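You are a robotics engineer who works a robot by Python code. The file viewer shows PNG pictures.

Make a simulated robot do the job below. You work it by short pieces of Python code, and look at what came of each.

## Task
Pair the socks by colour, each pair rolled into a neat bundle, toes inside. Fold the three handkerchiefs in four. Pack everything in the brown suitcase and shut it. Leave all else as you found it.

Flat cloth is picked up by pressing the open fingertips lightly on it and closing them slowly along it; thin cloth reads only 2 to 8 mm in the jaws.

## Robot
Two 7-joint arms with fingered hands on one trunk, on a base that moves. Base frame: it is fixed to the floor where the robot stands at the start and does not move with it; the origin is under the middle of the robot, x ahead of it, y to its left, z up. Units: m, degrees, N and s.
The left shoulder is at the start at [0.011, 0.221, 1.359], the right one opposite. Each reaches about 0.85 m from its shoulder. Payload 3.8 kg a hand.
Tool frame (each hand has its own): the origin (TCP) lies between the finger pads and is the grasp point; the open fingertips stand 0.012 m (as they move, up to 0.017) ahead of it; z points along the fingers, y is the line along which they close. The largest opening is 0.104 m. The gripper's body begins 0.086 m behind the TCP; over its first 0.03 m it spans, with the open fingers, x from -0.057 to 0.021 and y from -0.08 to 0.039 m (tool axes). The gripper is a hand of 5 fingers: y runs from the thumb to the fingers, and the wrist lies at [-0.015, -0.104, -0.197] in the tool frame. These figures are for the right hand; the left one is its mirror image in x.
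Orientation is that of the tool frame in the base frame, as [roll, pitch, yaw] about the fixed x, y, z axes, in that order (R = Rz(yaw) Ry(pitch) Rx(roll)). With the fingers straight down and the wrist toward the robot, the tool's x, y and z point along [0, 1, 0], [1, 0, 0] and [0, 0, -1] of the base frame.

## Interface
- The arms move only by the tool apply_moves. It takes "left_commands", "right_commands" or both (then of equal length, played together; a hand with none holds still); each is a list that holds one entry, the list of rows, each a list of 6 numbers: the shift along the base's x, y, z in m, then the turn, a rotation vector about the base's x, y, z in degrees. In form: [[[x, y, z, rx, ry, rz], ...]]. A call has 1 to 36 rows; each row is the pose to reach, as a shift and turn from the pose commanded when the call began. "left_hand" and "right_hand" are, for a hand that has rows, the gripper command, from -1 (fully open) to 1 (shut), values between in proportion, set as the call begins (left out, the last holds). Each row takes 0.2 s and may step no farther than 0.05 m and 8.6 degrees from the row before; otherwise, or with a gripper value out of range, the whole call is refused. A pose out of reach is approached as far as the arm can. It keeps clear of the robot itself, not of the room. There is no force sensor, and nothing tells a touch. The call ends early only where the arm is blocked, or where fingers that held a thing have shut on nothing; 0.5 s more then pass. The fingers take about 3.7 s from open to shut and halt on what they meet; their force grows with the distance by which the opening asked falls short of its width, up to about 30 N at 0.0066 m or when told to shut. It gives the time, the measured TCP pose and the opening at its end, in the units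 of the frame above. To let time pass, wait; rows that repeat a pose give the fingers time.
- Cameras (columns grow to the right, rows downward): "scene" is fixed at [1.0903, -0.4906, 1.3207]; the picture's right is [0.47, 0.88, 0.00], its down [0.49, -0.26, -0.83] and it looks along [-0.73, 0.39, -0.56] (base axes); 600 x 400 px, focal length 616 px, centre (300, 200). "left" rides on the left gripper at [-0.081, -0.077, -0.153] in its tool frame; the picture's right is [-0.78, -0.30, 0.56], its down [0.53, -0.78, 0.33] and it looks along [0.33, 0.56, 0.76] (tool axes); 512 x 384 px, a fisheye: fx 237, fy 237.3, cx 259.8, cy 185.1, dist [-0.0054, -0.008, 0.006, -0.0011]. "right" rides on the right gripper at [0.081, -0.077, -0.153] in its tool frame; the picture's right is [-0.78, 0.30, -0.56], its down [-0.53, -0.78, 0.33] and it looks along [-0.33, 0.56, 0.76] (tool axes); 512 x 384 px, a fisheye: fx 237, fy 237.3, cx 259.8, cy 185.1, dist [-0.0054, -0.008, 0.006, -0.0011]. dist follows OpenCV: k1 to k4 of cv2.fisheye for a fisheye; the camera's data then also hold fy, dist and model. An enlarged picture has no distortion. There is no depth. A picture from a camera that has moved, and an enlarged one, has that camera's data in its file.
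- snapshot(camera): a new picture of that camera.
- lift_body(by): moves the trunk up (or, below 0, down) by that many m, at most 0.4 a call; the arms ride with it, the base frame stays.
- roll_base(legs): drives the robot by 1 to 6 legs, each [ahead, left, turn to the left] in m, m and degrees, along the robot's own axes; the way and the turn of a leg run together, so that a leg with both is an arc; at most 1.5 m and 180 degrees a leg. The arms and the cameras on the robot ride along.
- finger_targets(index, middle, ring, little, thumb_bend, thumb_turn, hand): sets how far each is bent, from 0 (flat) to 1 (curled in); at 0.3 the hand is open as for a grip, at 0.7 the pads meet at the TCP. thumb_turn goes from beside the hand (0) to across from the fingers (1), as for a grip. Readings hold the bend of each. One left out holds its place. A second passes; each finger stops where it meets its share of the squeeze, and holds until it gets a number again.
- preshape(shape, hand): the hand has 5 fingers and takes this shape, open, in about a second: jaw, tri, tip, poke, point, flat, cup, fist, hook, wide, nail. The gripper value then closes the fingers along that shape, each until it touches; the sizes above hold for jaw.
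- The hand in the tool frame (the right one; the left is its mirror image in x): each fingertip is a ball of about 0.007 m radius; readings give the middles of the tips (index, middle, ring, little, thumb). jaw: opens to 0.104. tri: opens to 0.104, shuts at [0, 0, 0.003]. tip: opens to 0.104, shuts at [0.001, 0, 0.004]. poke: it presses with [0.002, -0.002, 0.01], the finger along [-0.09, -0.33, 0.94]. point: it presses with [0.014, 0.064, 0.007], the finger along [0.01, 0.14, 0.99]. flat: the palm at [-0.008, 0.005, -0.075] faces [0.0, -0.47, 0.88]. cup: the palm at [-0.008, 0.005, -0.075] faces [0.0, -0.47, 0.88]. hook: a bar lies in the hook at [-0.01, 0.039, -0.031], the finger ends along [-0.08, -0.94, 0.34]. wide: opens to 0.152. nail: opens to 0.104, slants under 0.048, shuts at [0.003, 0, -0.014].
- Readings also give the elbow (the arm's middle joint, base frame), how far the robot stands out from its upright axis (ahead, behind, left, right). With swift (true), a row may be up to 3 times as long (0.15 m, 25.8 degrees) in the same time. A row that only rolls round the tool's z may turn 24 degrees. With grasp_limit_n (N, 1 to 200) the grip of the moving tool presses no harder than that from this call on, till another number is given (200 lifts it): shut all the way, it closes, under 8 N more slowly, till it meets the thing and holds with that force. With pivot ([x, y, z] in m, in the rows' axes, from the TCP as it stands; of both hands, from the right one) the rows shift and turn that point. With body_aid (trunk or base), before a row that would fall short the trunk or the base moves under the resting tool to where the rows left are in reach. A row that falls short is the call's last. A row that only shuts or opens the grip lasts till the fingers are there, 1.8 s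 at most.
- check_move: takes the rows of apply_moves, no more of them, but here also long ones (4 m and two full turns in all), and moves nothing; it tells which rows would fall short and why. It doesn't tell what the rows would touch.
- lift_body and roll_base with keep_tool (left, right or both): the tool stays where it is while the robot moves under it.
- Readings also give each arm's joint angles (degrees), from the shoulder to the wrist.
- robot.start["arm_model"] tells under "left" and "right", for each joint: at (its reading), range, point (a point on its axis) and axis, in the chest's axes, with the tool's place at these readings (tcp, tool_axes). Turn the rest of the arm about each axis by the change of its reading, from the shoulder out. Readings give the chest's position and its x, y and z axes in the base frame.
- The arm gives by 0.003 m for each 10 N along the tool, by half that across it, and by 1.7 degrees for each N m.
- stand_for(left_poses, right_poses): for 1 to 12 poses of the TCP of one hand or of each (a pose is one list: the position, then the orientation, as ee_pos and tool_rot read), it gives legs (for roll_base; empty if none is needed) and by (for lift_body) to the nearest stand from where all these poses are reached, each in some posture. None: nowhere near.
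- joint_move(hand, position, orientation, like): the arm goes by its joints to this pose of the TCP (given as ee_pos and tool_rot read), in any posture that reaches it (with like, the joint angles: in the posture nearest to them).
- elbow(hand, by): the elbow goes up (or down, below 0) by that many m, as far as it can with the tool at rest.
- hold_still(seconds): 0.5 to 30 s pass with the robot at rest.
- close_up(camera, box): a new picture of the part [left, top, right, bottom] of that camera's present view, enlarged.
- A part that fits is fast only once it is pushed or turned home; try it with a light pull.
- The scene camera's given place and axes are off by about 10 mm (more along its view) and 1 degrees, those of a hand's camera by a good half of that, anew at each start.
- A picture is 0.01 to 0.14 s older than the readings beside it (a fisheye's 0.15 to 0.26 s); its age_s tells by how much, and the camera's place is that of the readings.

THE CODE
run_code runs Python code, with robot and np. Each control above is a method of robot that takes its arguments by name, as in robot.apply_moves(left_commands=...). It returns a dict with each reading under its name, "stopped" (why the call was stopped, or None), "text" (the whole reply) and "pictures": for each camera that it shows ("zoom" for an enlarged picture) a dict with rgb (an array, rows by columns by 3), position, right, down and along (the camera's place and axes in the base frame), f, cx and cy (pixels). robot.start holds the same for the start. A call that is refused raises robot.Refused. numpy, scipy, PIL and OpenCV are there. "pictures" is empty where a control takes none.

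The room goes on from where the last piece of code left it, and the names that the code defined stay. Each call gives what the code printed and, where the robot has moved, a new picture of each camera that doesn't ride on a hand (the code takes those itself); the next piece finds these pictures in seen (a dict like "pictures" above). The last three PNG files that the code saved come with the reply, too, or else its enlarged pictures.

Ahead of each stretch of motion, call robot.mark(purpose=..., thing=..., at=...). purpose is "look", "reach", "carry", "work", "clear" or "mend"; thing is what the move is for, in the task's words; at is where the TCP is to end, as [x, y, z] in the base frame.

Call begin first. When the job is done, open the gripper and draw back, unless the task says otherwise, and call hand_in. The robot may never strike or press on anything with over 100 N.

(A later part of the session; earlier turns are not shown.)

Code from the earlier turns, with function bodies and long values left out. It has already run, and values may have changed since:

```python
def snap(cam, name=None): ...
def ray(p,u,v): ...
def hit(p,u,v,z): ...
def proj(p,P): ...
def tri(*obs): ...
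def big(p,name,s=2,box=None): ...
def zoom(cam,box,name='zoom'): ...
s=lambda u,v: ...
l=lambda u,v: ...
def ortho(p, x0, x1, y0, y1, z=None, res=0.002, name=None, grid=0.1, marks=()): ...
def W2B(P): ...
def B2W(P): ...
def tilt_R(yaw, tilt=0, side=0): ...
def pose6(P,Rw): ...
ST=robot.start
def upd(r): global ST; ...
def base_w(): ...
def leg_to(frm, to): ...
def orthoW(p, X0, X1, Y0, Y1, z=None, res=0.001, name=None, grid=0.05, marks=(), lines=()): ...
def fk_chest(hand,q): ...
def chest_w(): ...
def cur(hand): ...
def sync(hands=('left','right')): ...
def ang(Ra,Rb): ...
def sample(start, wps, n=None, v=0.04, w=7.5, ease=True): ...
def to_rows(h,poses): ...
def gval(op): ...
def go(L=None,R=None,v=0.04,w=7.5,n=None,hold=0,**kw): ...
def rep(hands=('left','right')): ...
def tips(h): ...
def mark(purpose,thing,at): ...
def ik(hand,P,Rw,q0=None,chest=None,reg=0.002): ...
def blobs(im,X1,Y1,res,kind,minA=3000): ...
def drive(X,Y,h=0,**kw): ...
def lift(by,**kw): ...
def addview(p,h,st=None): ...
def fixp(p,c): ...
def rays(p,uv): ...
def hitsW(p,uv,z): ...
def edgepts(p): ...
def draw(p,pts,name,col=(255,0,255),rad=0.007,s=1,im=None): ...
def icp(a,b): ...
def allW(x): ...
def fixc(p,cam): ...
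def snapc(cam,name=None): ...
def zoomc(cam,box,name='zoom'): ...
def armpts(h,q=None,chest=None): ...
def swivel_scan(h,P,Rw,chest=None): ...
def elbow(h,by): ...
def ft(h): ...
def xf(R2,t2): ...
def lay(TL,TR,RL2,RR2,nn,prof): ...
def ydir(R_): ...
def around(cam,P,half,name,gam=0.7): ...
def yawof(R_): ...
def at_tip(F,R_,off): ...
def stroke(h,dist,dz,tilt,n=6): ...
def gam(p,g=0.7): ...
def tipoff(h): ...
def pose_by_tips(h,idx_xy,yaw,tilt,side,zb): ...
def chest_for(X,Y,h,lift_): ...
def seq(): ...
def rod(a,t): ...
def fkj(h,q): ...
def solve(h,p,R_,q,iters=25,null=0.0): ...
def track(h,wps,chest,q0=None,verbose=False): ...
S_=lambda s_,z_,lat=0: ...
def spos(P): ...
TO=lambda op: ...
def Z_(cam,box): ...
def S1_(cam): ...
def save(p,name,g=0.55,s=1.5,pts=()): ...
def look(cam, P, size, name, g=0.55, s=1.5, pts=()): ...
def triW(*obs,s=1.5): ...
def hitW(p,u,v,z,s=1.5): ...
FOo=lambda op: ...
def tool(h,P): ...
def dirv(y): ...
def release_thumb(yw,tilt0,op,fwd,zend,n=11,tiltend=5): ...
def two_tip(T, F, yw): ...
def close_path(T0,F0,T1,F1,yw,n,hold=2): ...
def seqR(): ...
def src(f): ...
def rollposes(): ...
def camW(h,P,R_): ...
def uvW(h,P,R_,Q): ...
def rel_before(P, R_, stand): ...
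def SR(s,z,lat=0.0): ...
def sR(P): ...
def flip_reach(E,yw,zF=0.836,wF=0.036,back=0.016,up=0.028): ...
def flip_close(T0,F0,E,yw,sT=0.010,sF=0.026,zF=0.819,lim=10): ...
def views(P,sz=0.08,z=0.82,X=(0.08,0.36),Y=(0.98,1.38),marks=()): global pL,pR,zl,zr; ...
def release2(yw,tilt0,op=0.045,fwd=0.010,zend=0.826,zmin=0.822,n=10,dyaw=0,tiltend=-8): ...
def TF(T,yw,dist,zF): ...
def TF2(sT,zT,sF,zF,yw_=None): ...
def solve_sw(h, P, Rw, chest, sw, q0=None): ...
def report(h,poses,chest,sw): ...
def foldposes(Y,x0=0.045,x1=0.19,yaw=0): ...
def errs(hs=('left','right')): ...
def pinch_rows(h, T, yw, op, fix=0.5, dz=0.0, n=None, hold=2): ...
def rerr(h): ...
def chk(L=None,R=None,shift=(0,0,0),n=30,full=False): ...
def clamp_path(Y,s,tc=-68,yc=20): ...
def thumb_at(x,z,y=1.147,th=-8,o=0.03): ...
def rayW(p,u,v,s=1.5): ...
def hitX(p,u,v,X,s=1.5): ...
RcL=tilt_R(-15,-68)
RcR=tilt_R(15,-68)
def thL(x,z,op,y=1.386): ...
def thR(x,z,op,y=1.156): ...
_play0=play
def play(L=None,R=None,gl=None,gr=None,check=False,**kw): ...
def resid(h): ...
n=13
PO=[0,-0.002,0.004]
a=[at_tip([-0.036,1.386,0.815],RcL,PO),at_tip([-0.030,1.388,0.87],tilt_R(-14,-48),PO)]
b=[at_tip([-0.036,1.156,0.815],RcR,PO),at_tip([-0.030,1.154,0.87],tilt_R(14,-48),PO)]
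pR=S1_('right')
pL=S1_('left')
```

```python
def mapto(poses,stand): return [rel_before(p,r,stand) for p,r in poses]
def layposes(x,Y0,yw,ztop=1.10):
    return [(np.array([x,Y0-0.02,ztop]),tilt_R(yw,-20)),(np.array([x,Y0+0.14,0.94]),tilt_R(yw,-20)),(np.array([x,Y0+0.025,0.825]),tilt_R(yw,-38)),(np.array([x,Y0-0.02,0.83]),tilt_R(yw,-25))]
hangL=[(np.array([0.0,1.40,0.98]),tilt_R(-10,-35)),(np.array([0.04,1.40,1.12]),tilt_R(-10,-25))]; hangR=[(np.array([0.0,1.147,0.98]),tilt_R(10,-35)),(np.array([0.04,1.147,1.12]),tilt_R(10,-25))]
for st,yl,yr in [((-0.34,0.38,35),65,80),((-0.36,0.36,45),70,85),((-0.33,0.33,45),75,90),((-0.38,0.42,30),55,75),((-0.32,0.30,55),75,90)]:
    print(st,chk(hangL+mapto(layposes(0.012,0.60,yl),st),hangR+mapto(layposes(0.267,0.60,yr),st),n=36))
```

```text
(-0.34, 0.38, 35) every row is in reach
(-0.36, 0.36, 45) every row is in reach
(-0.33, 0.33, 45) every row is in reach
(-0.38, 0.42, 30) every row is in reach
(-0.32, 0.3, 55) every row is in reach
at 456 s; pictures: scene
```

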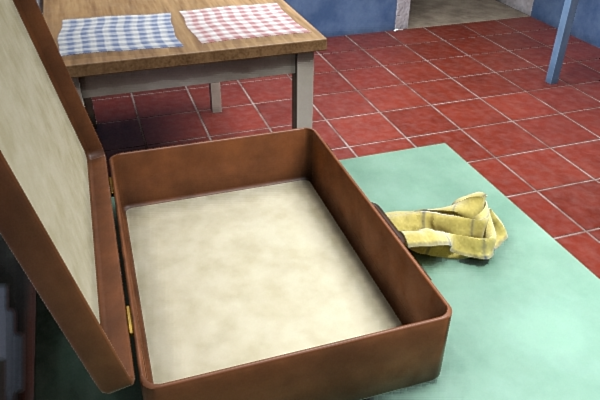

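```python
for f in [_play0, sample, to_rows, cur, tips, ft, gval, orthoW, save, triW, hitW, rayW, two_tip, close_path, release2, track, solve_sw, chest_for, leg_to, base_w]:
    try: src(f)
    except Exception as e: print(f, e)
print(FOo, TO(0.05), PO, hangL, hangR)
```

```text
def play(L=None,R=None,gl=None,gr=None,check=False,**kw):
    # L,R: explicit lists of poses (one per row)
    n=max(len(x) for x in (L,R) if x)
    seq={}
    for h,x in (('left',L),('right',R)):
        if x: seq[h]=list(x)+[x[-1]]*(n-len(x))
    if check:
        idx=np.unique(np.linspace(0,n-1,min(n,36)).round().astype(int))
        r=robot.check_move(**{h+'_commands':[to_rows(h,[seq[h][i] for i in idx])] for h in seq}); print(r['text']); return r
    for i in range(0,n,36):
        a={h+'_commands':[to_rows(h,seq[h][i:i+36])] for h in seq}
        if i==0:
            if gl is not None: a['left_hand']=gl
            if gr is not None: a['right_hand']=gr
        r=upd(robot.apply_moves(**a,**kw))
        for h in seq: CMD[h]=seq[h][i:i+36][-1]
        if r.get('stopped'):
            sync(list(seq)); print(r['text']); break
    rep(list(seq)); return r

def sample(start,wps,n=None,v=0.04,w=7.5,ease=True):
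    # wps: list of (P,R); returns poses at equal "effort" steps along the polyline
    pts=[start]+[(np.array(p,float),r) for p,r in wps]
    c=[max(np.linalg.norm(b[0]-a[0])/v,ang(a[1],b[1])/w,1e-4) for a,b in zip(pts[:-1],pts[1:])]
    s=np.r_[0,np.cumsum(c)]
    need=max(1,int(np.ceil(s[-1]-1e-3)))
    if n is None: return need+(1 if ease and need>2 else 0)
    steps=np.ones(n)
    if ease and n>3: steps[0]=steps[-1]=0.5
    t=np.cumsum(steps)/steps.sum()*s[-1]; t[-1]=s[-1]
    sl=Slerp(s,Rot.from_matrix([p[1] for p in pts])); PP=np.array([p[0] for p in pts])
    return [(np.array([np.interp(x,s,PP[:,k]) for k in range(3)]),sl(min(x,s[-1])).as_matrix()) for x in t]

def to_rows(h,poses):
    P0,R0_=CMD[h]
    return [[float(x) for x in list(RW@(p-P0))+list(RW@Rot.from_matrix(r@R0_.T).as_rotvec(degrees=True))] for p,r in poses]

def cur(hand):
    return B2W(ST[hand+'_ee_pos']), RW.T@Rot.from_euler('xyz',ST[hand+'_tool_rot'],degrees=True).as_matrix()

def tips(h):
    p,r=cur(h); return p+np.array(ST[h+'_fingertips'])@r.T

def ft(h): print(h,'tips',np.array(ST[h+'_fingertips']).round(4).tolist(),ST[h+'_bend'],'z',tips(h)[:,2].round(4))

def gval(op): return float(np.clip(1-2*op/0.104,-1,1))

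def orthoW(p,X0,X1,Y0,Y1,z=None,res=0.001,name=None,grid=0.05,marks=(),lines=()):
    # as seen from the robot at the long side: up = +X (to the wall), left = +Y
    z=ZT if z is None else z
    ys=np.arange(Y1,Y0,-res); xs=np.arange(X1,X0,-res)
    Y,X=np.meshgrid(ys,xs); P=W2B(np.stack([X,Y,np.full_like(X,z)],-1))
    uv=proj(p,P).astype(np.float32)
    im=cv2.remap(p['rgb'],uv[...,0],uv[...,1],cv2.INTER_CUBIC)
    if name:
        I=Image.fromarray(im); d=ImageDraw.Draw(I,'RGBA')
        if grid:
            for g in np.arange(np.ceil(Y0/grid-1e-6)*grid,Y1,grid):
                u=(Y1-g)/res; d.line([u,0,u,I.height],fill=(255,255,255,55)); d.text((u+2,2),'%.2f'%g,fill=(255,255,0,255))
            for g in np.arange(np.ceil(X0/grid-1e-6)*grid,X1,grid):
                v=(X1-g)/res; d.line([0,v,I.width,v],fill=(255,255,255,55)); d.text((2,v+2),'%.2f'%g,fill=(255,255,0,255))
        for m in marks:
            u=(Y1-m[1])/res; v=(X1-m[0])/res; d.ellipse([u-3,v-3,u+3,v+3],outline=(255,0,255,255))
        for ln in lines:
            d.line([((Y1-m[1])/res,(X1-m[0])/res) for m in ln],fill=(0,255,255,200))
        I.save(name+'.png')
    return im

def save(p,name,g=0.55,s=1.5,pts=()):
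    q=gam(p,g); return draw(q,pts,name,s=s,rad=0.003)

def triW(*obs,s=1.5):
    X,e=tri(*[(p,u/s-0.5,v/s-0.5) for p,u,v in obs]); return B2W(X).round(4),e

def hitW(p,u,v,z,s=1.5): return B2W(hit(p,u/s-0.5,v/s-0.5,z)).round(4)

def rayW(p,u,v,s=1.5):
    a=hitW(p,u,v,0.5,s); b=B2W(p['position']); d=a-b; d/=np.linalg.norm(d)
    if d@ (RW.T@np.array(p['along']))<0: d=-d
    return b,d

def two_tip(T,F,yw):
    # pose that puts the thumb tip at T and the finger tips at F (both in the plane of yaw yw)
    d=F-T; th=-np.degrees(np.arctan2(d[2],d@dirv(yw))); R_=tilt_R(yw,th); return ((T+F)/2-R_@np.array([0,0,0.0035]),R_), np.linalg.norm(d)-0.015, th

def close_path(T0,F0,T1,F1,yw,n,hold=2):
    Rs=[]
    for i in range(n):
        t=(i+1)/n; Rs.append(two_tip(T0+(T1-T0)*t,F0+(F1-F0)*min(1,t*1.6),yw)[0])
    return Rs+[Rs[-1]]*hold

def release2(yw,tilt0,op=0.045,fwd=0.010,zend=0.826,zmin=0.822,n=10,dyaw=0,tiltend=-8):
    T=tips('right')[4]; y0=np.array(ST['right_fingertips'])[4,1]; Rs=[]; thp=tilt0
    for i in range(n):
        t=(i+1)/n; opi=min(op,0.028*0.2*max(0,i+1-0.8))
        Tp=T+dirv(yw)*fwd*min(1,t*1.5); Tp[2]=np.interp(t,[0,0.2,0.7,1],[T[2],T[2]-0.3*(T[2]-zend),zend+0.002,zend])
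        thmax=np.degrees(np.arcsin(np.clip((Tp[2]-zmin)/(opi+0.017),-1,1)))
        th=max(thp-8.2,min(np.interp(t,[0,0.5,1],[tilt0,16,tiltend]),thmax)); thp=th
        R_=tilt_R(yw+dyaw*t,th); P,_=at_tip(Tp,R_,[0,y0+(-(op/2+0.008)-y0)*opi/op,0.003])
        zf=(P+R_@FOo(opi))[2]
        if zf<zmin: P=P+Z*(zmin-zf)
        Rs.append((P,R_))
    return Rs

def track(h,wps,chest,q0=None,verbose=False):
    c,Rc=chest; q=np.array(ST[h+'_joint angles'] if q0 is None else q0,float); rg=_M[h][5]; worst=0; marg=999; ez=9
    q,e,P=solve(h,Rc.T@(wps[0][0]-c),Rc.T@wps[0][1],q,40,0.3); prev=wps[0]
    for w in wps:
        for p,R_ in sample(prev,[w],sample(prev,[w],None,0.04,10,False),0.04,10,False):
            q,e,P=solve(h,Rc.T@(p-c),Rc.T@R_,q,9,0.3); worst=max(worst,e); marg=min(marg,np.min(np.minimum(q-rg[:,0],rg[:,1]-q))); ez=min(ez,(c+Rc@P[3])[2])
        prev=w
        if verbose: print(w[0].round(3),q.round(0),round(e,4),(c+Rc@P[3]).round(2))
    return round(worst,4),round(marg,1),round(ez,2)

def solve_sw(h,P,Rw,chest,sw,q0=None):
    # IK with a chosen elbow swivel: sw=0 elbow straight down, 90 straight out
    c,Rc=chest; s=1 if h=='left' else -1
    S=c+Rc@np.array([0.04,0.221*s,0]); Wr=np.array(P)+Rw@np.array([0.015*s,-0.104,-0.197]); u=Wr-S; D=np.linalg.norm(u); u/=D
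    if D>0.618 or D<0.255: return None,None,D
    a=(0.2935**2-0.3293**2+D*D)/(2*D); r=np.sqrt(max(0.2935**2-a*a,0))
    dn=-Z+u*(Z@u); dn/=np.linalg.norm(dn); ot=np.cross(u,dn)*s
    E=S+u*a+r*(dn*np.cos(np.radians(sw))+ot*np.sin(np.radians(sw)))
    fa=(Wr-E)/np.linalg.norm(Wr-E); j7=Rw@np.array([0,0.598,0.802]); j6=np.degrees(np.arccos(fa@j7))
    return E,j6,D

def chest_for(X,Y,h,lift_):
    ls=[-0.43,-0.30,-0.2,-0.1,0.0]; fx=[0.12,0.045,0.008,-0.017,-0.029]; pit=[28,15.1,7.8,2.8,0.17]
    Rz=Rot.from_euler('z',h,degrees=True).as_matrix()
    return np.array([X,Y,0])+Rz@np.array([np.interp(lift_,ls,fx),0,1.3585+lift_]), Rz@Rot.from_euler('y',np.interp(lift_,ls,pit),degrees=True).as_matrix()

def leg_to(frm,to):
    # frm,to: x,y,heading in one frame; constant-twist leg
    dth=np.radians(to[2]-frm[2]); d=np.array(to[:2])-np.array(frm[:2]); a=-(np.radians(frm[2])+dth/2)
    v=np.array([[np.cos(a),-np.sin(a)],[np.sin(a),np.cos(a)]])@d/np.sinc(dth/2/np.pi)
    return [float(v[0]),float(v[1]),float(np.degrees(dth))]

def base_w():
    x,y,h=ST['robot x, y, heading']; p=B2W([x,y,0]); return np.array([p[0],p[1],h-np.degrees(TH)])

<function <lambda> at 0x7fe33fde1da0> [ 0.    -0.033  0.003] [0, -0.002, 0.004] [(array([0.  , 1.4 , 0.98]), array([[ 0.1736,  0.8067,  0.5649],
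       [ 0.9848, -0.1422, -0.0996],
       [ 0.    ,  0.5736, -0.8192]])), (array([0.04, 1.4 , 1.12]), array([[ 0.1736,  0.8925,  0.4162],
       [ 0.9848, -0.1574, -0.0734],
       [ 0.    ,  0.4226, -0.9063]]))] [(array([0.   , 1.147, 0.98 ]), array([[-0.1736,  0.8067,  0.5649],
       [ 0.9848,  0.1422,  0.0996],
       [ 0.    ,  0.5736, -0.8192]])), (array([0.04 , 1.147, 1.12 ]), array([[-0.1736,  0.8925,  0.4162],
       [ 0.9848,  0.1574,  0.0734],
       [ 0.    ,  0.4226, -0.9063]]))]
at 456 s; pictures: none, as the robot has not moved
```

```python
pL=S1_('left'); pR=S1_('right')
save(pL,'a',0.6,1.5); save(pR,'b',0.6,1.5)
pS=S1_('scene'); save(pS,'c',0.8,1.5)
rep(); print(ST['text'][-1500:] if 'text' in ST else ST.keys())
```

```text
t456.3 left [-0.0319  1.3886  0.8745] err [-0.0003  0.0002  0.0003] 0.4 deg open 0.0 q [-21.5, 33.2, -21.2, 126.1, -65.0, -20.8, 83.7]
t456.3 right [-0.0321  1.1539  0.8741] err [-0.0005  0.0003 -0.0001] 0.1 deg open 0.0 q [15.7, 57.7, -64.9, 125.8, -62.0, -51.9, 103.7]
time_s: 456.3
left_ee_pos: [1.7198, 0.0197, 0.8745]
left_tool_rot: [131.6, 0.1, -22.8]
left_opening: 0.0
left_shape: jaw
left_bend: [0.7, 0.72, 0.71, 0.72, 0.7, 1.0]
left_fingertips: [[-0.0076, 0.0039, 0.0039], [0.011, -0.0009, 0.0026], [0.0282, -0.0004, 0.0017], [0.0429, 0.002, -0.0127], [0.0015, -0.0039, 0.0036]]
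left_joint angles: [-21.5, 33.2, -21.2, 126.1, -65.0, -20.8, 83.7]
left_elbow: [2.037, 0.457, 0.9679]
right_ee_pos: [1.488, 0.0562, 0.8741]
right_tool_rot: [132.0, -0.1, 5.1]
right_opening: 0.0
right_shape: jaw
right_bend: [0.7, 0.72, 0.72, 0.72, 0.7, 1.0]
right_fingertips: [[0.0075, 0.004, 0.0048], [-0.0113, 0.0004, 0.0036], [-0.0268, 0.0002, -0.0002], [-0.0421, 0.0022, -0.0117], [0.0003, -0.0074, 0.0026]]
right_joint angles: [15.7, 57.7, -64.9, 125.8, -62.0, -51.9, 103.7]
right_elbow: [1.2011, 0.4552, 1.031]
left joints allow a turn about the tool's z of: [60.0, -50.0]
right joints allow a turn about the tool's z of: [150.0, -70.0]
trunk travel left (down, up): [-0.279, 0.177]
robot x, y, heading: [1.6637, 0.4636, -99.2]
stands out: [0.45, 0.34, 0.45, 0.52]
chest position: [1.6621, 0.4686, 1.2073]
chest axes: [[-0.1557, -0.9842, -0.0846], [0.9877, -0.1563, -0.0002], [-0.013, -0.0836, 0.9964]]
at 456 s; pictures: a.png, b.png, c.png
```

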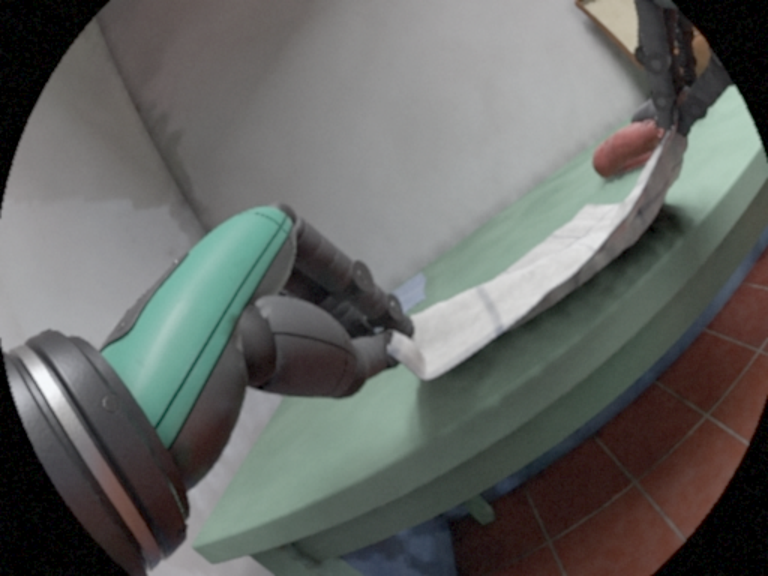

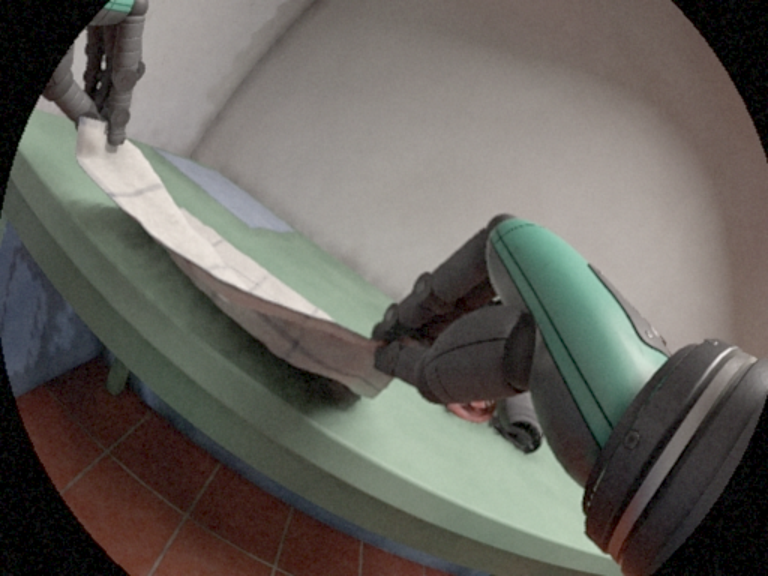

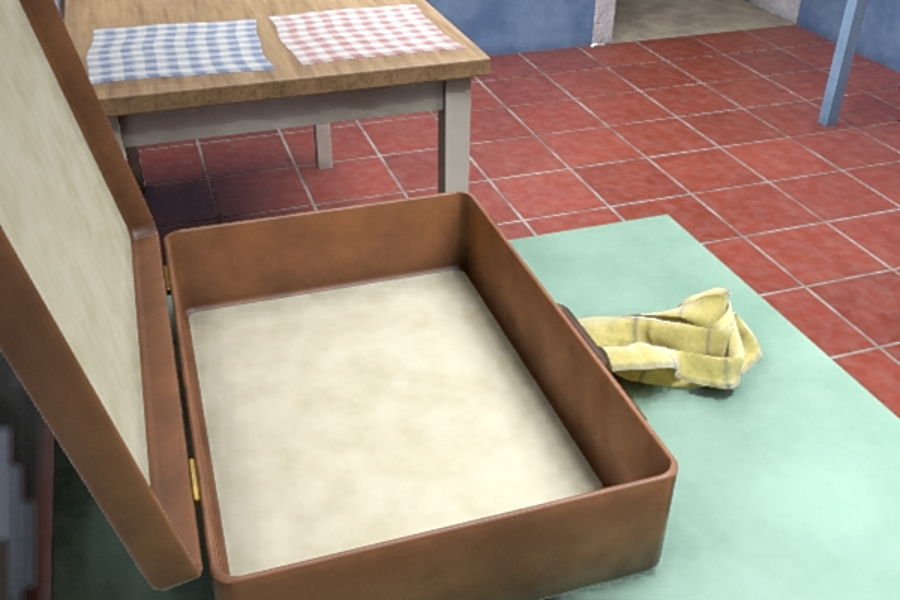

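```python
hangL=[(np.array([0.0,1.397,0.98]),tilt_R(-10,-35)),(np.array([0.03,1.398,1.11]),tilt_R(-10,-25))]
hangR=[(np.array([0.0,1.149,0.98]),tilt_R(10,-35)),(np.array([0.03,1.148,1.11]),tilt_R(10,-25))]
print(chk(hangL,hangR))
Y0=1.18
for stand in [(-0.42,0.94,45),(-0.40,0.90,50),(-0.38,0.86,55),(-0.36,0.84,60),(-0.42,0.90,45)]:
  for ywl,ywr in [(70,85),(76,95)]:
    L=hangL+mapto(layposes(-0.055,Y0,ywl),stand); R=hangR+mapto(layposes(0.196,Y0,ywr),stand)
    print(stand,ywl,ywr,chk(L,R,n=36)[:400])
print(B2W(ST['left_elbow']),B2W(ST['right_elbow']), B2W(pS['position']))
```

```text
every row is in reach
(-0.42, 0.94, 45) 70 85 every row is in reach
(-0.42, 0.94, 45) 76 95 every row is in reach
(-0.4, 0.9, 50) 70 85 every row is in reach
(-0.4, 0.9, 50) 76 95 every row is in reach
(-0.38, 0.86, 55) 70 85 every row is in reach
(-0.38, 0.86, 55) 76 95 every row is in reach
(-0.36, 0.84, 60) 70 85 every row is in reach
(-0.36, 0.84, 60) 76 95 every row is in reach
(-0.42, 0.9, 45) 70 85 every row is in reach
(-0.42, 0.9, 45) 76 95 every row is in reach
[-0.513   1.6343  0.9679] [-0.3819  0.8088  1.031 ] [0.5696 0.8456 1.3207]
at 456 s; pictures: scene
```

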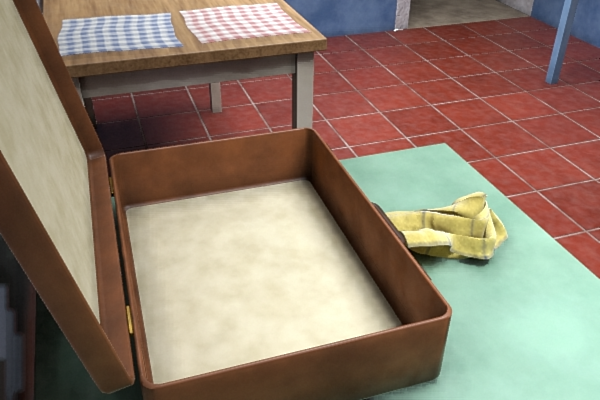

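```python
rep()
mark('work','white handkerchief',hangR[-1][0])
r=go(hangL,hangR,v=0.03)
pL=S1_('left'); pR=S1_('right')
save(pL,'a',0.6,1.5); save(pR,'b',0.6,1.5)
print(B2W(ST['left_elbow']),B2W(ST['right_elbow']))
```

```text
t456.3 left [-0.0319  1.3886  0.8745] err [-0.0003  0.0002  0.0003] 0.4 deg open 0.0 q [-21.5, 33.2, -21.2, 126.1, -65.0, -20.8, 83.7]
t456.3 right [-0.0321  1.1539  0.8741] err [-0.0005  0.0003 -0.0001] 0.1 deg open 0.0 q [15.7, 57.7, -64.9, 125.8, -62.0, -51.9, 103.7]
t458.9 left [0.03   1.3982 1.1104] err [0.     0.0002 0.0004] 0.1 deg open 0.0 q [41.5, 41.6, -25.5, 135.9, 27.5, -86.2, 39.8]
t458.9 right [0.0287 1.1475 1.1105] err [-0.0013 -0.0005  0.0005] 0.4 deg open 0.0 q [58.7, 51.4, -44.9, 135.3, 31.2, -81.5, 54.6]
[-0.2691  1.6673  1.0391] [-0.2548  0.8255  1.1052]
at 459 s; pictures: scene, a.png, b.png
```

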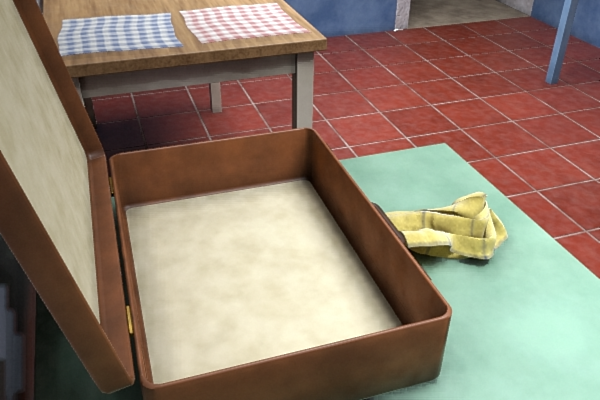

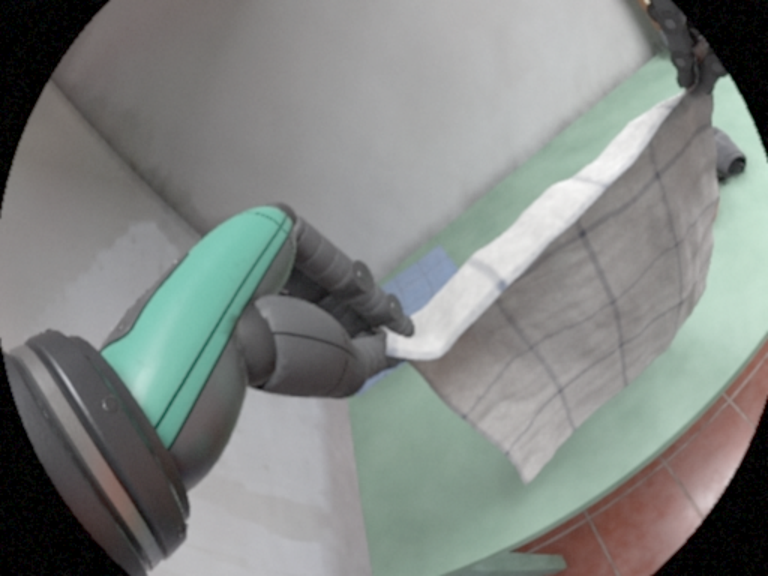

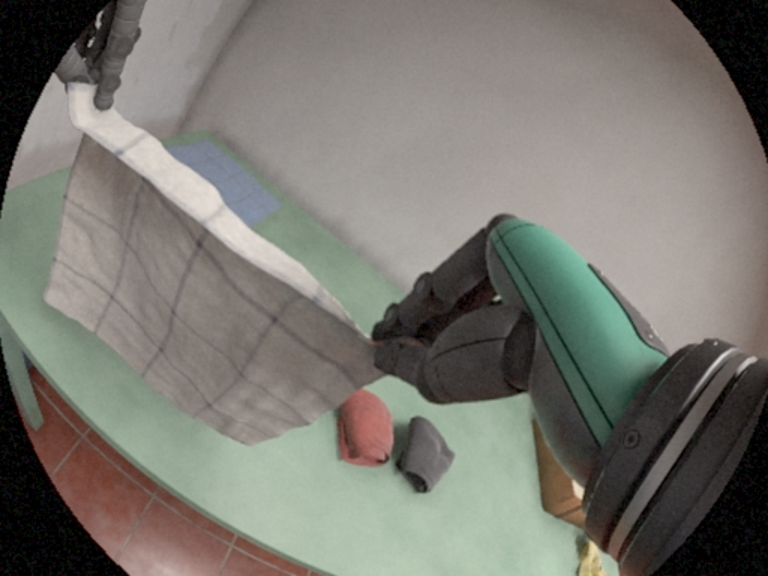

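```python
print(triW((pL,527,483),(pR,45,300)))
print(triW((pL,704,295),(pR,248,445)))
print('grid mid top',triW((pL,582,230),(pR,201,241)))
print('grid mid mid',triW((pL,618,316),(pR,173,314)))
print('grid mid bottom',triW((pL,625,385),(pR,143,375)))
print('flap edge left line',triW((pL,503,288),(pR,120,153)))
zl=look('left',[0.03,1.39,1.10],0.05,'a'); zr=look('right',[0.03,1.16,1.10],0.05,'b'); z3=look('right',[0.03,1.39,1.09],0.06,'c')
```

```text
(array([0.0216, 1.4238, 0.8615]), array([0.0001, 0.0001]))
(array([0.0614, 1.1482, 0.8573]), array([0.0013, 0.0013]))
grid mid top (array([0.0477, 1.2744, 1.067 ]), array([0.0005, 0.0005]))
grid mid mid (array([0.0471, 1.2739, 0.9799]), array([0.0044, 0.0044]))
grid mid bottom (array([0.0529, 1.285 , 0.85  ]), array([0.0004, 0.0004]))
flap edge left line (array([0.0172, 1.338 , 1.0994]), array([0.0002, 0.0002]))
at 462 s; pictures: a.png, b.png, c.png
```

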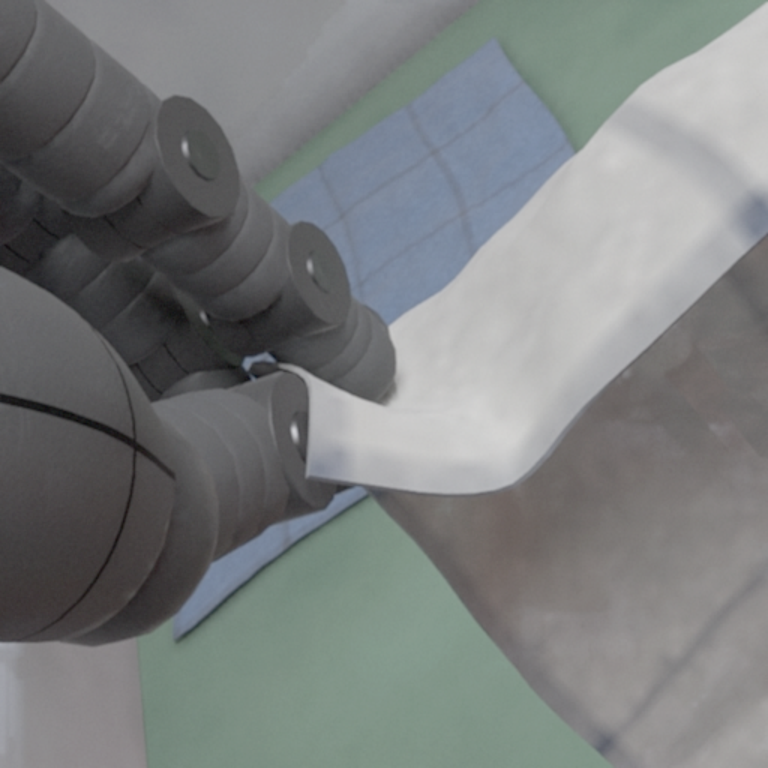

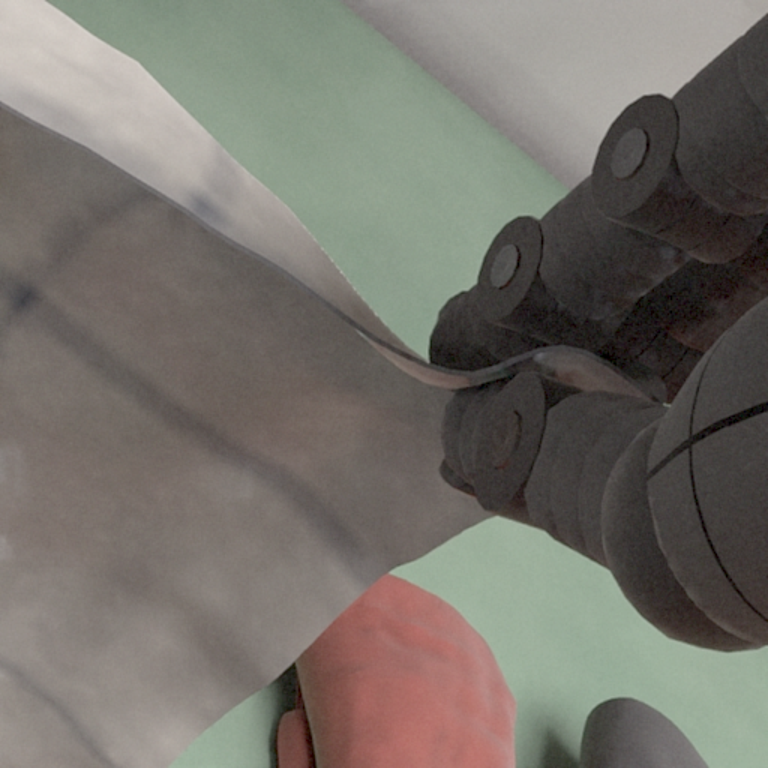

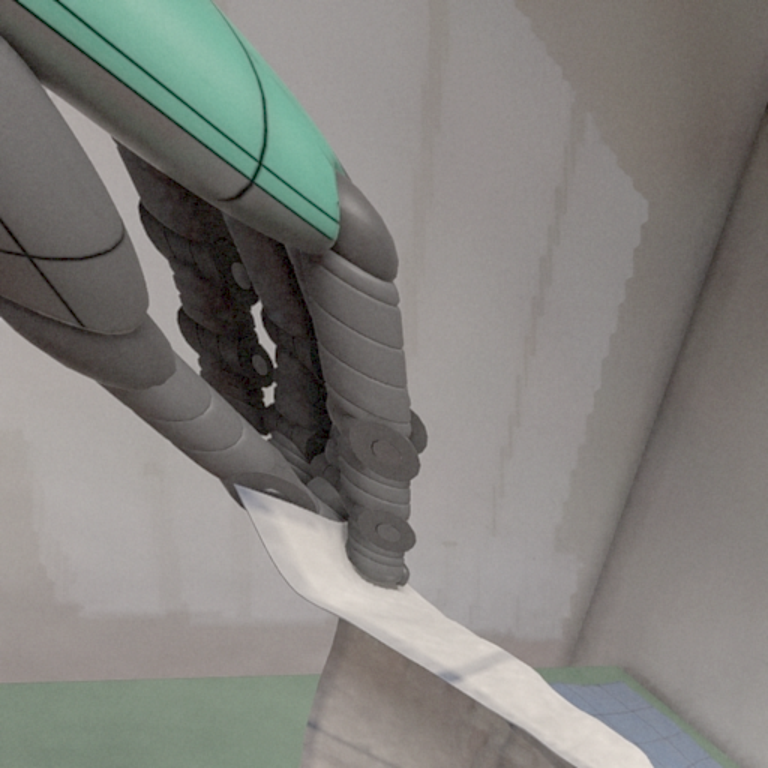

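```python
stand=(-0.40,0.90,50)
Y0=1.18
mark('carry','white handkerchief',[0.205,Y0-0.04,1.095])
r=drive(*stand); print(r.get('stopped'))
xL,xR=-0.045,0.205
L=[(np.array([xL,Y0-0.04,1.087]),tilt_R(76,-22))]; R=[(np.array([xR,Y0-0.04,1.095]),tilt_R(95,-22))]
print(chk(L,R))
pL=S1_('left'); pR=S1_('right')
save(pL,'a',0.6,1.5); save(pR,'b',0.6,1.5)
```

```text
base [-0.397   0.8949 50.4   ]
t464.7 left [-0.1908  1.3629  1.11  ] err [0. 0. 0.] 0.0 deg open 0.0 q [41.4, 41.7, -25.5, 136.0, 27.4, -86.2, 40.0]
t464.7 right [0.0019 1.2034 1.1097] err [0. 0. 0.] 0.0 deg open 0.0 q [58.8, 51.2, -44.9, 135.1, 31.5, -81.8, 54.5]
None
every row is in reach
at 465 s; pictures: scene, a.png, b.png
```

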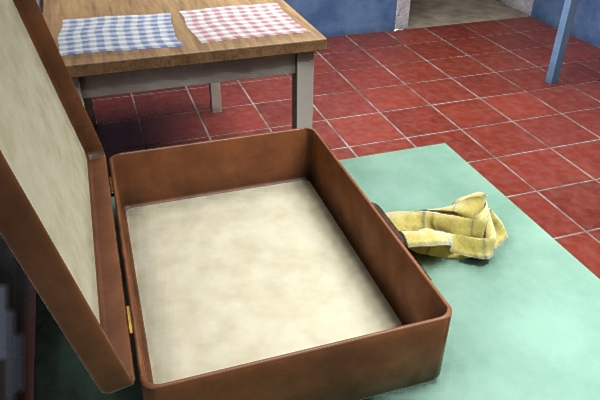

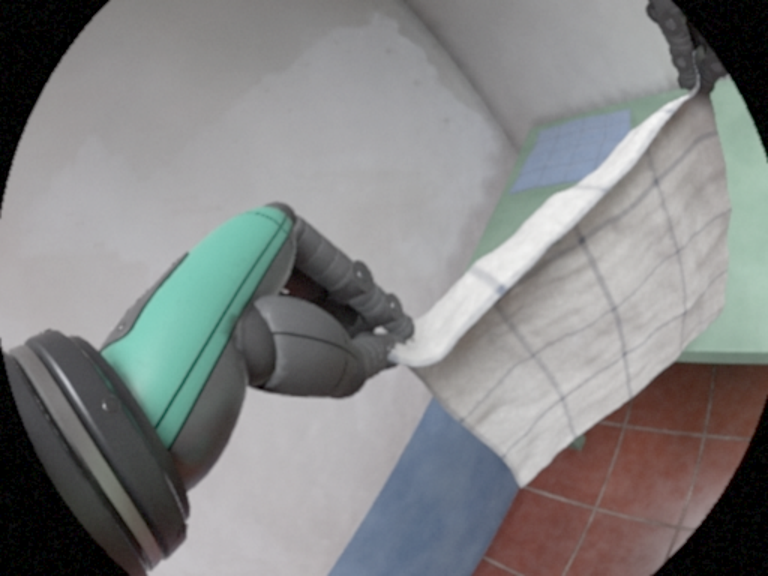

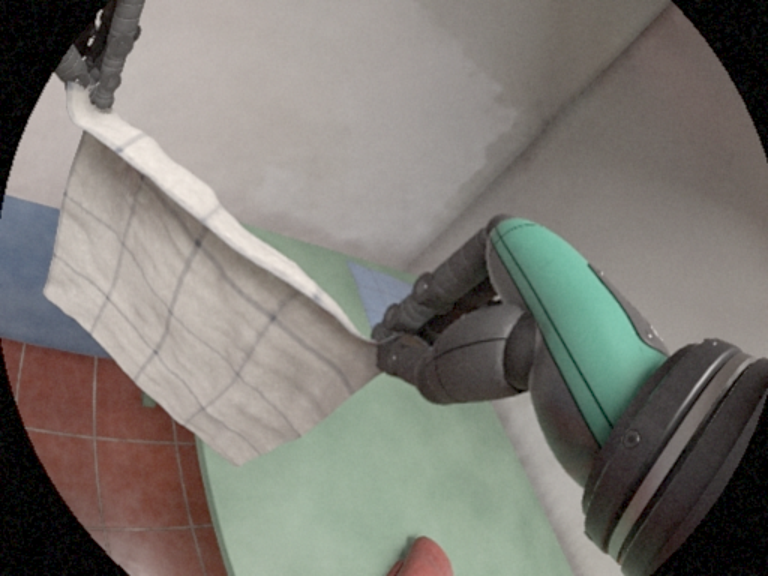

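```python
L=[(np.array([xL,Y0-0.04,1.072]),tilt_R(76,-22))]; R=[(np.array([xR,Y0-0.04,1.080]),tilt_R(95,-22))]
r=go(L,R,v=0.025,w=5)
robot.hold_still(seconds=0.5)
pL=S1_('left'); pR=S1_('right')
save(pL,'a',0.6,1.5); save(pR,'b',0.6,1.5)
```

```text
t471.0 left [-0.0445  1.1383  1.0723] err [ 0.0005 -0.0017  0.0003] 0.3 deg open 0.0 q [111.5, -10.5, -98.4, 97.2, 59.1, -115.3, 124.7]
t471.0 right [0.2055 1.1385 1.0799] err [ 0.0005 -0.0015 -0.0001] 0.2 deg open 0.0 q [51.2, 67.0, -31.3, 90.7, 106.2, -56.6, -36.8]
at 472 s; pictures: scene, a.png, b.png
```

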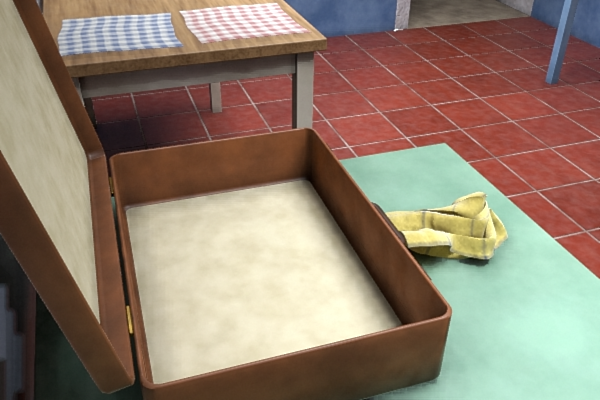

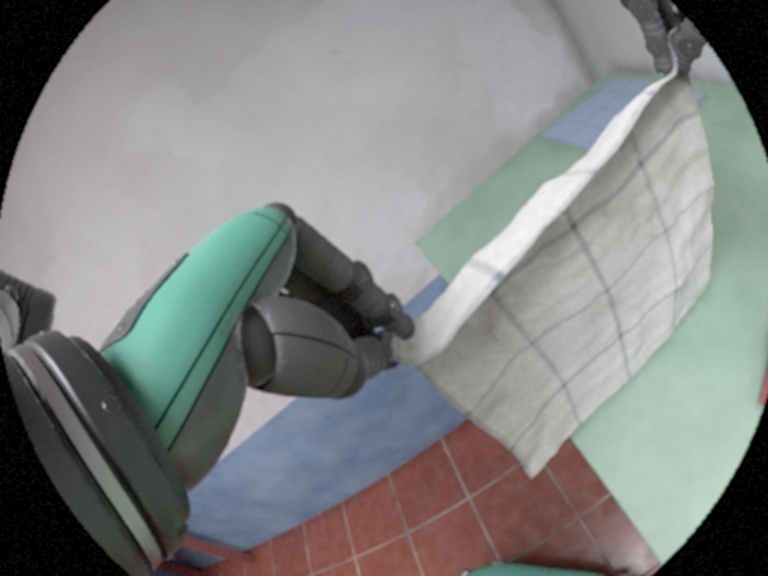

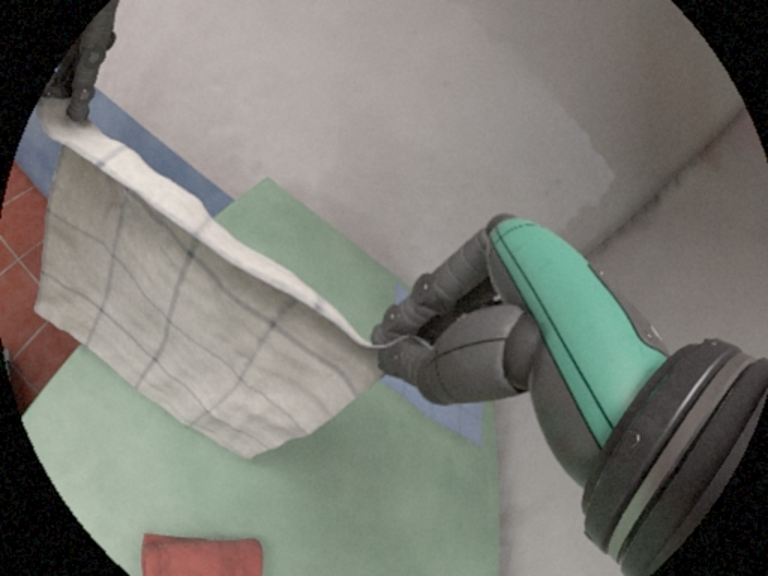

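```python
print('BL',triW((pL,531,478),(pR,35,310)))
print('BR',triW((pL,709,282),(pR,248,458)))
print('bottom mid',triW((pL,630,377),(pR,136,388)))
print('bottom q1',triW((pL,579,423),(pR,85,344)))
print('bottom q3',triW((pL,675,326),(pR,190,425)))
print('table edge',hitW(pL,572,440,0.8),hitW(pL,655,555,0.8),hitW(pR,80,347,0.8),hitW(pR,25,415,0.8),hitW(pR,215,217,0.8), triW((pL,418,243),(pR,268,179)))
print(B2W(ST['left_elbow']),B2W(ST['right_elbow']))
L=[(np.array([xL,Y0-0.02,1.05]),tilt_R(76,-22)),(np.array([xL,Y0+0.125,0.915]),tilt_R(76,-22)),(np.array([xL,Y0+0.025,0.825]),tilt_R(76,-38)),(np.array([xL,Y0-0.02,0.83]),tilt_R(76,-25))]
R=[(np.array([xR,Y0-0.02,1.055]),tilt_R(95,-22)),(np.array([xR,Y0+0.125,0.92]),tilt_R(95,-22)),(np.array([xR,Y0+0.025,0.825]),tilt_R(95,-38)),(np.array([xR,Y0-0.02,0.83]),tilt_R(95,-25))]
print(chk(L,R))
```

```text
BL (array([-0.0649,  1.118 ,  0.8412]), array([0.0004, 0.0004]))
BR (array([0.2109, 1.139 , 0.8304]), array([0.0003, 0.0003]))
bottom mid (array([0.0726, 1.1376, 0.8258]), array([0.0005, 0.0005]))
bottom q1 (array([0.003 , 1.1336, 0.8383]), array([0.0005, 0.0005]))
bottom q3 (array([0.1408, 1.1343, 0.8387]), array([0.0004, 0.0004]))
table edge [-0.0138  1.1387  0.8   ] [-0.0127  0.9785  0.8   ] [-0.0128  1.1401  0.8   ] [-0.0134  1.0345  0.8   ] [-0.0141  1.4656  0.8   ] (array([-0.0107,  1.6791,  0.7965]), array([0.0002, 0.0002]))
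[-0.3105  1.2197  1.2828] [0.0675 0.6988 1.136 ]
every row is in reach
at 473 s; pictures: scene
```

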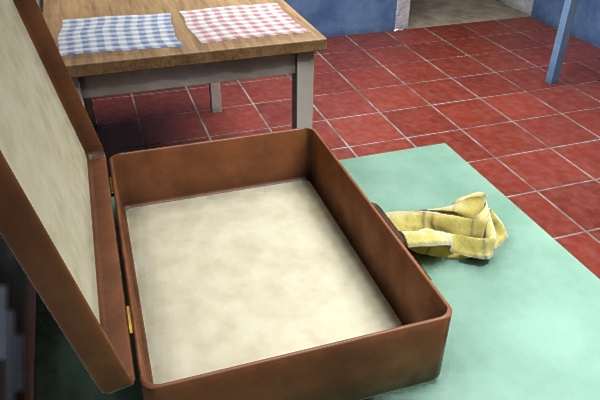

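```python
xL,xR=-0.041,0.209
mark('work','white handkerchief',[xR,1.305,0.915])
L=[(np.array([xL,1.165,1.040]),tilt_R(76,-22)),(np.array([xL,1.305,0.910]),tilt_R(76,-20))]
R=[(np.array([xR,1.165,1.048]),tilt_R(95,-22)),(np.array([xR,1.305,0.915]),tilt_R(95,-20))]
r=go(L,R,v=0.015,w=5)
pL=S1_('left'); pR=S1_('right')
save(pL,'a',0.6,1.5); save(pR,'b',0.6,1.5)
orthoW(gam(pR,0.6),-0.1,0.3,1.05,1.45,z=0.802,res=0.0006,name='c',grid=0.025)
```

```text
t476.6 left [-0.04    1.304   0.9103] err [ 0.001  -0.001   0.0003] 0.1 deg open 0.0 q [90.4, 7.4, -109.0, 90.1, 32.9, -94.8, 117.1]
t476.6 right [0.2098 1.3039 0.9153] err [ 0.0008 -0.0011  0.0003] 0.1 deg open 0.0 q [61.4, 30.4, -42.7, 49.8, 93.1, -49.2, -54.0]
at 477 s; pictures: scene, a.png, b.png, c.png
```

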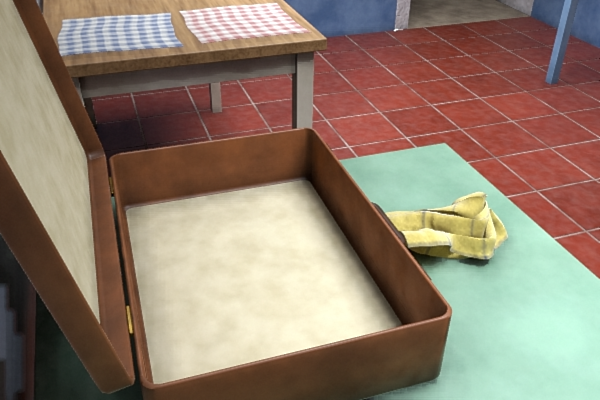

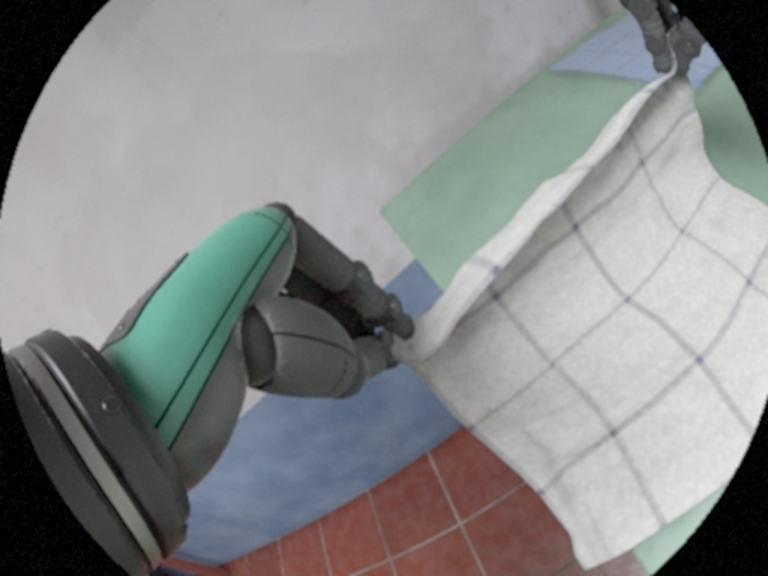

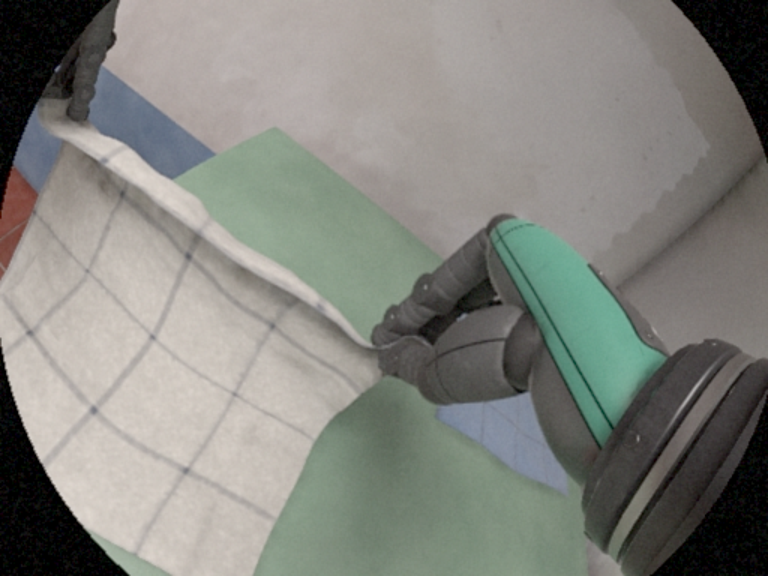

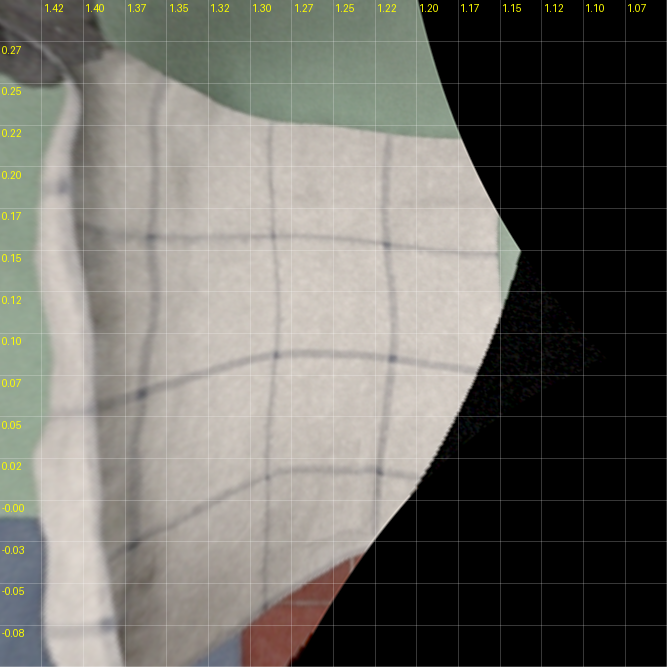

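```python
pL=S1_('left'); pR=S1_('right')
orthoW(gam(pL,0.6),-0.1,0.3,1.05,1.45,z=0.803,res=0.0006,name='a',grid=0.025)
orthoW(gam(pR,0.6),-0.1,0.3,1.05,1.45,z=0.803,res=0.0006,name='b',grid=0.025)
for nm,a,b in [('q1 mid',(699,360),(94,410)),('q1 near',(613,433),(31,333)),('q1 far',(748,283),(185,470)),('c',(628,299),(153,337)),('c near',(552,364),(87,271)),('c far',(681,231),(235,394)),('q3 mid',(575,228),(189,256)),('q3 near',(496,295),(123,193)),('q3 far',(641,163),(272,326))]:
    print(nm,triW((pL,*a),(pR,*b)))
print(hitW(pL,665,525,0.803),hitW(pL,585,570,0.79),hitW(pR,133,555,0.803))
```

```text
q1 mid (array([0.0856, 1.2155, 0.8056]), array([0.0012, 0.0012]))
q1 near (array([0.0182, 1.224 , 0.8032]), array([0.001, 0.001]))
q1 far (array([0.1527, 1.2199, 0.8013]), array([0.0015, 0.0015]))
c (array([0.0873, 1.2852, 0.8035]), array([0.0011, 0.0011]))
c near (array([0.0169, 1.2871, 0.8094]), array([0.0014, 0.0014]))
c far (array([0.1583, 1.2874, 0.8038]), array([0.0016, 0.0016]))
q3 mid (array([0.0828, 1.3149, 0.8634]), array([0.0006, 0.0006]))
q3 near (array([0.0171, 1.317 , 0.8663]), array([0.0007, 0.0007]))
q3 far (array([0.1517, 1.31  , 0.8647]), array([0.0012, 0.0012]))
[0.0099 1.1587 0.803 ] [-0.0413  1.1654  0.79  ] [0.1465 1.1509 0.803 ]
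at 477 s; pictures: a.png, b.png
```

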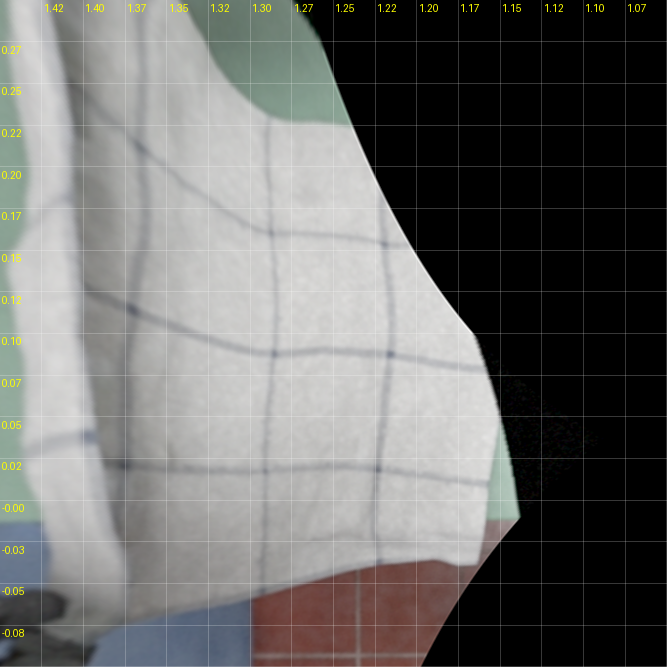

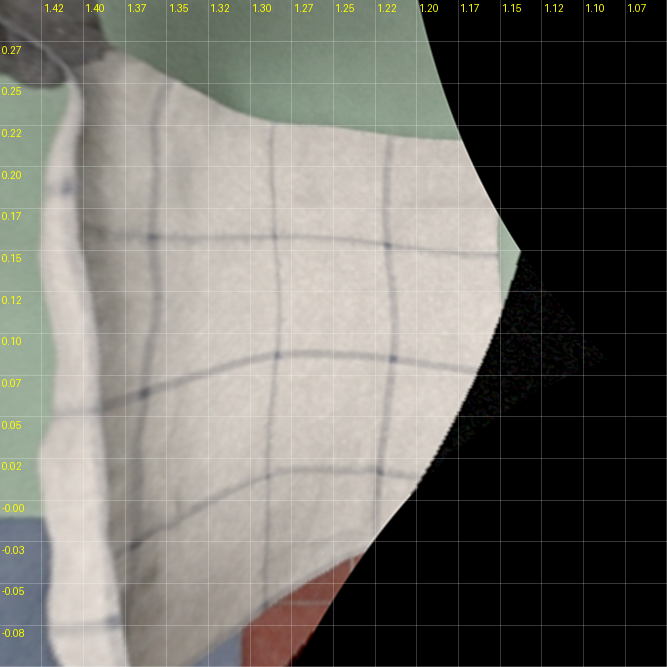

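```python
xL,xR=-0.046,0.206
mark('work','white handkerchief',[xR,1.178,0.833])
L=[(np.array([xL,1.252,0.890]),tilt_R(76,-27)),(np.array([xL,1.21,0.858]),tilt_R(76,-33)),(np.array([xL,1.188,0.826]),tilt_R(76,-38))]
R=[(np.array([xR,1.245,0.895]),tilt_R(95,-27)),(np.array([xR,1.20,0.863]),tilt_R(95,-33)),(np.array([xR,1.178,0.833]),tilt_R(95,-38))]
print(chk(L,R))
r=go(L,R,v=0.015,w=5)
pL=S1_('left'); pR=S1_('right')
save(pL,'a',0.6,1.5); save(pR,'b',0.6,1.5)
orthoW(gam(pL,0.6),-0.1,0.3,1.05,1.45,z=0.807,res=0.0006,name='c',grid=0.025)
```

```text
every row is in reach
t480.2 left [-0.0463  1.1874  0.8261] err [-0.0003 -0.0006  0.0001] 0.2 deg open 0.0 q [60.1, -8.9, -108.6, 75.7, -5.7, -113.1, 117.9]
t480.2 right [0.2059 1.1775 0.8333] err [-0.0001 -0.0005  0.0003] 0.1 deg open 0.0 q [27.2, 39.3, -18.8, 63.3, 121.8, -47.2, -89.2]
at 480 s; pictures: scene, a.png, b.png, c.png
```

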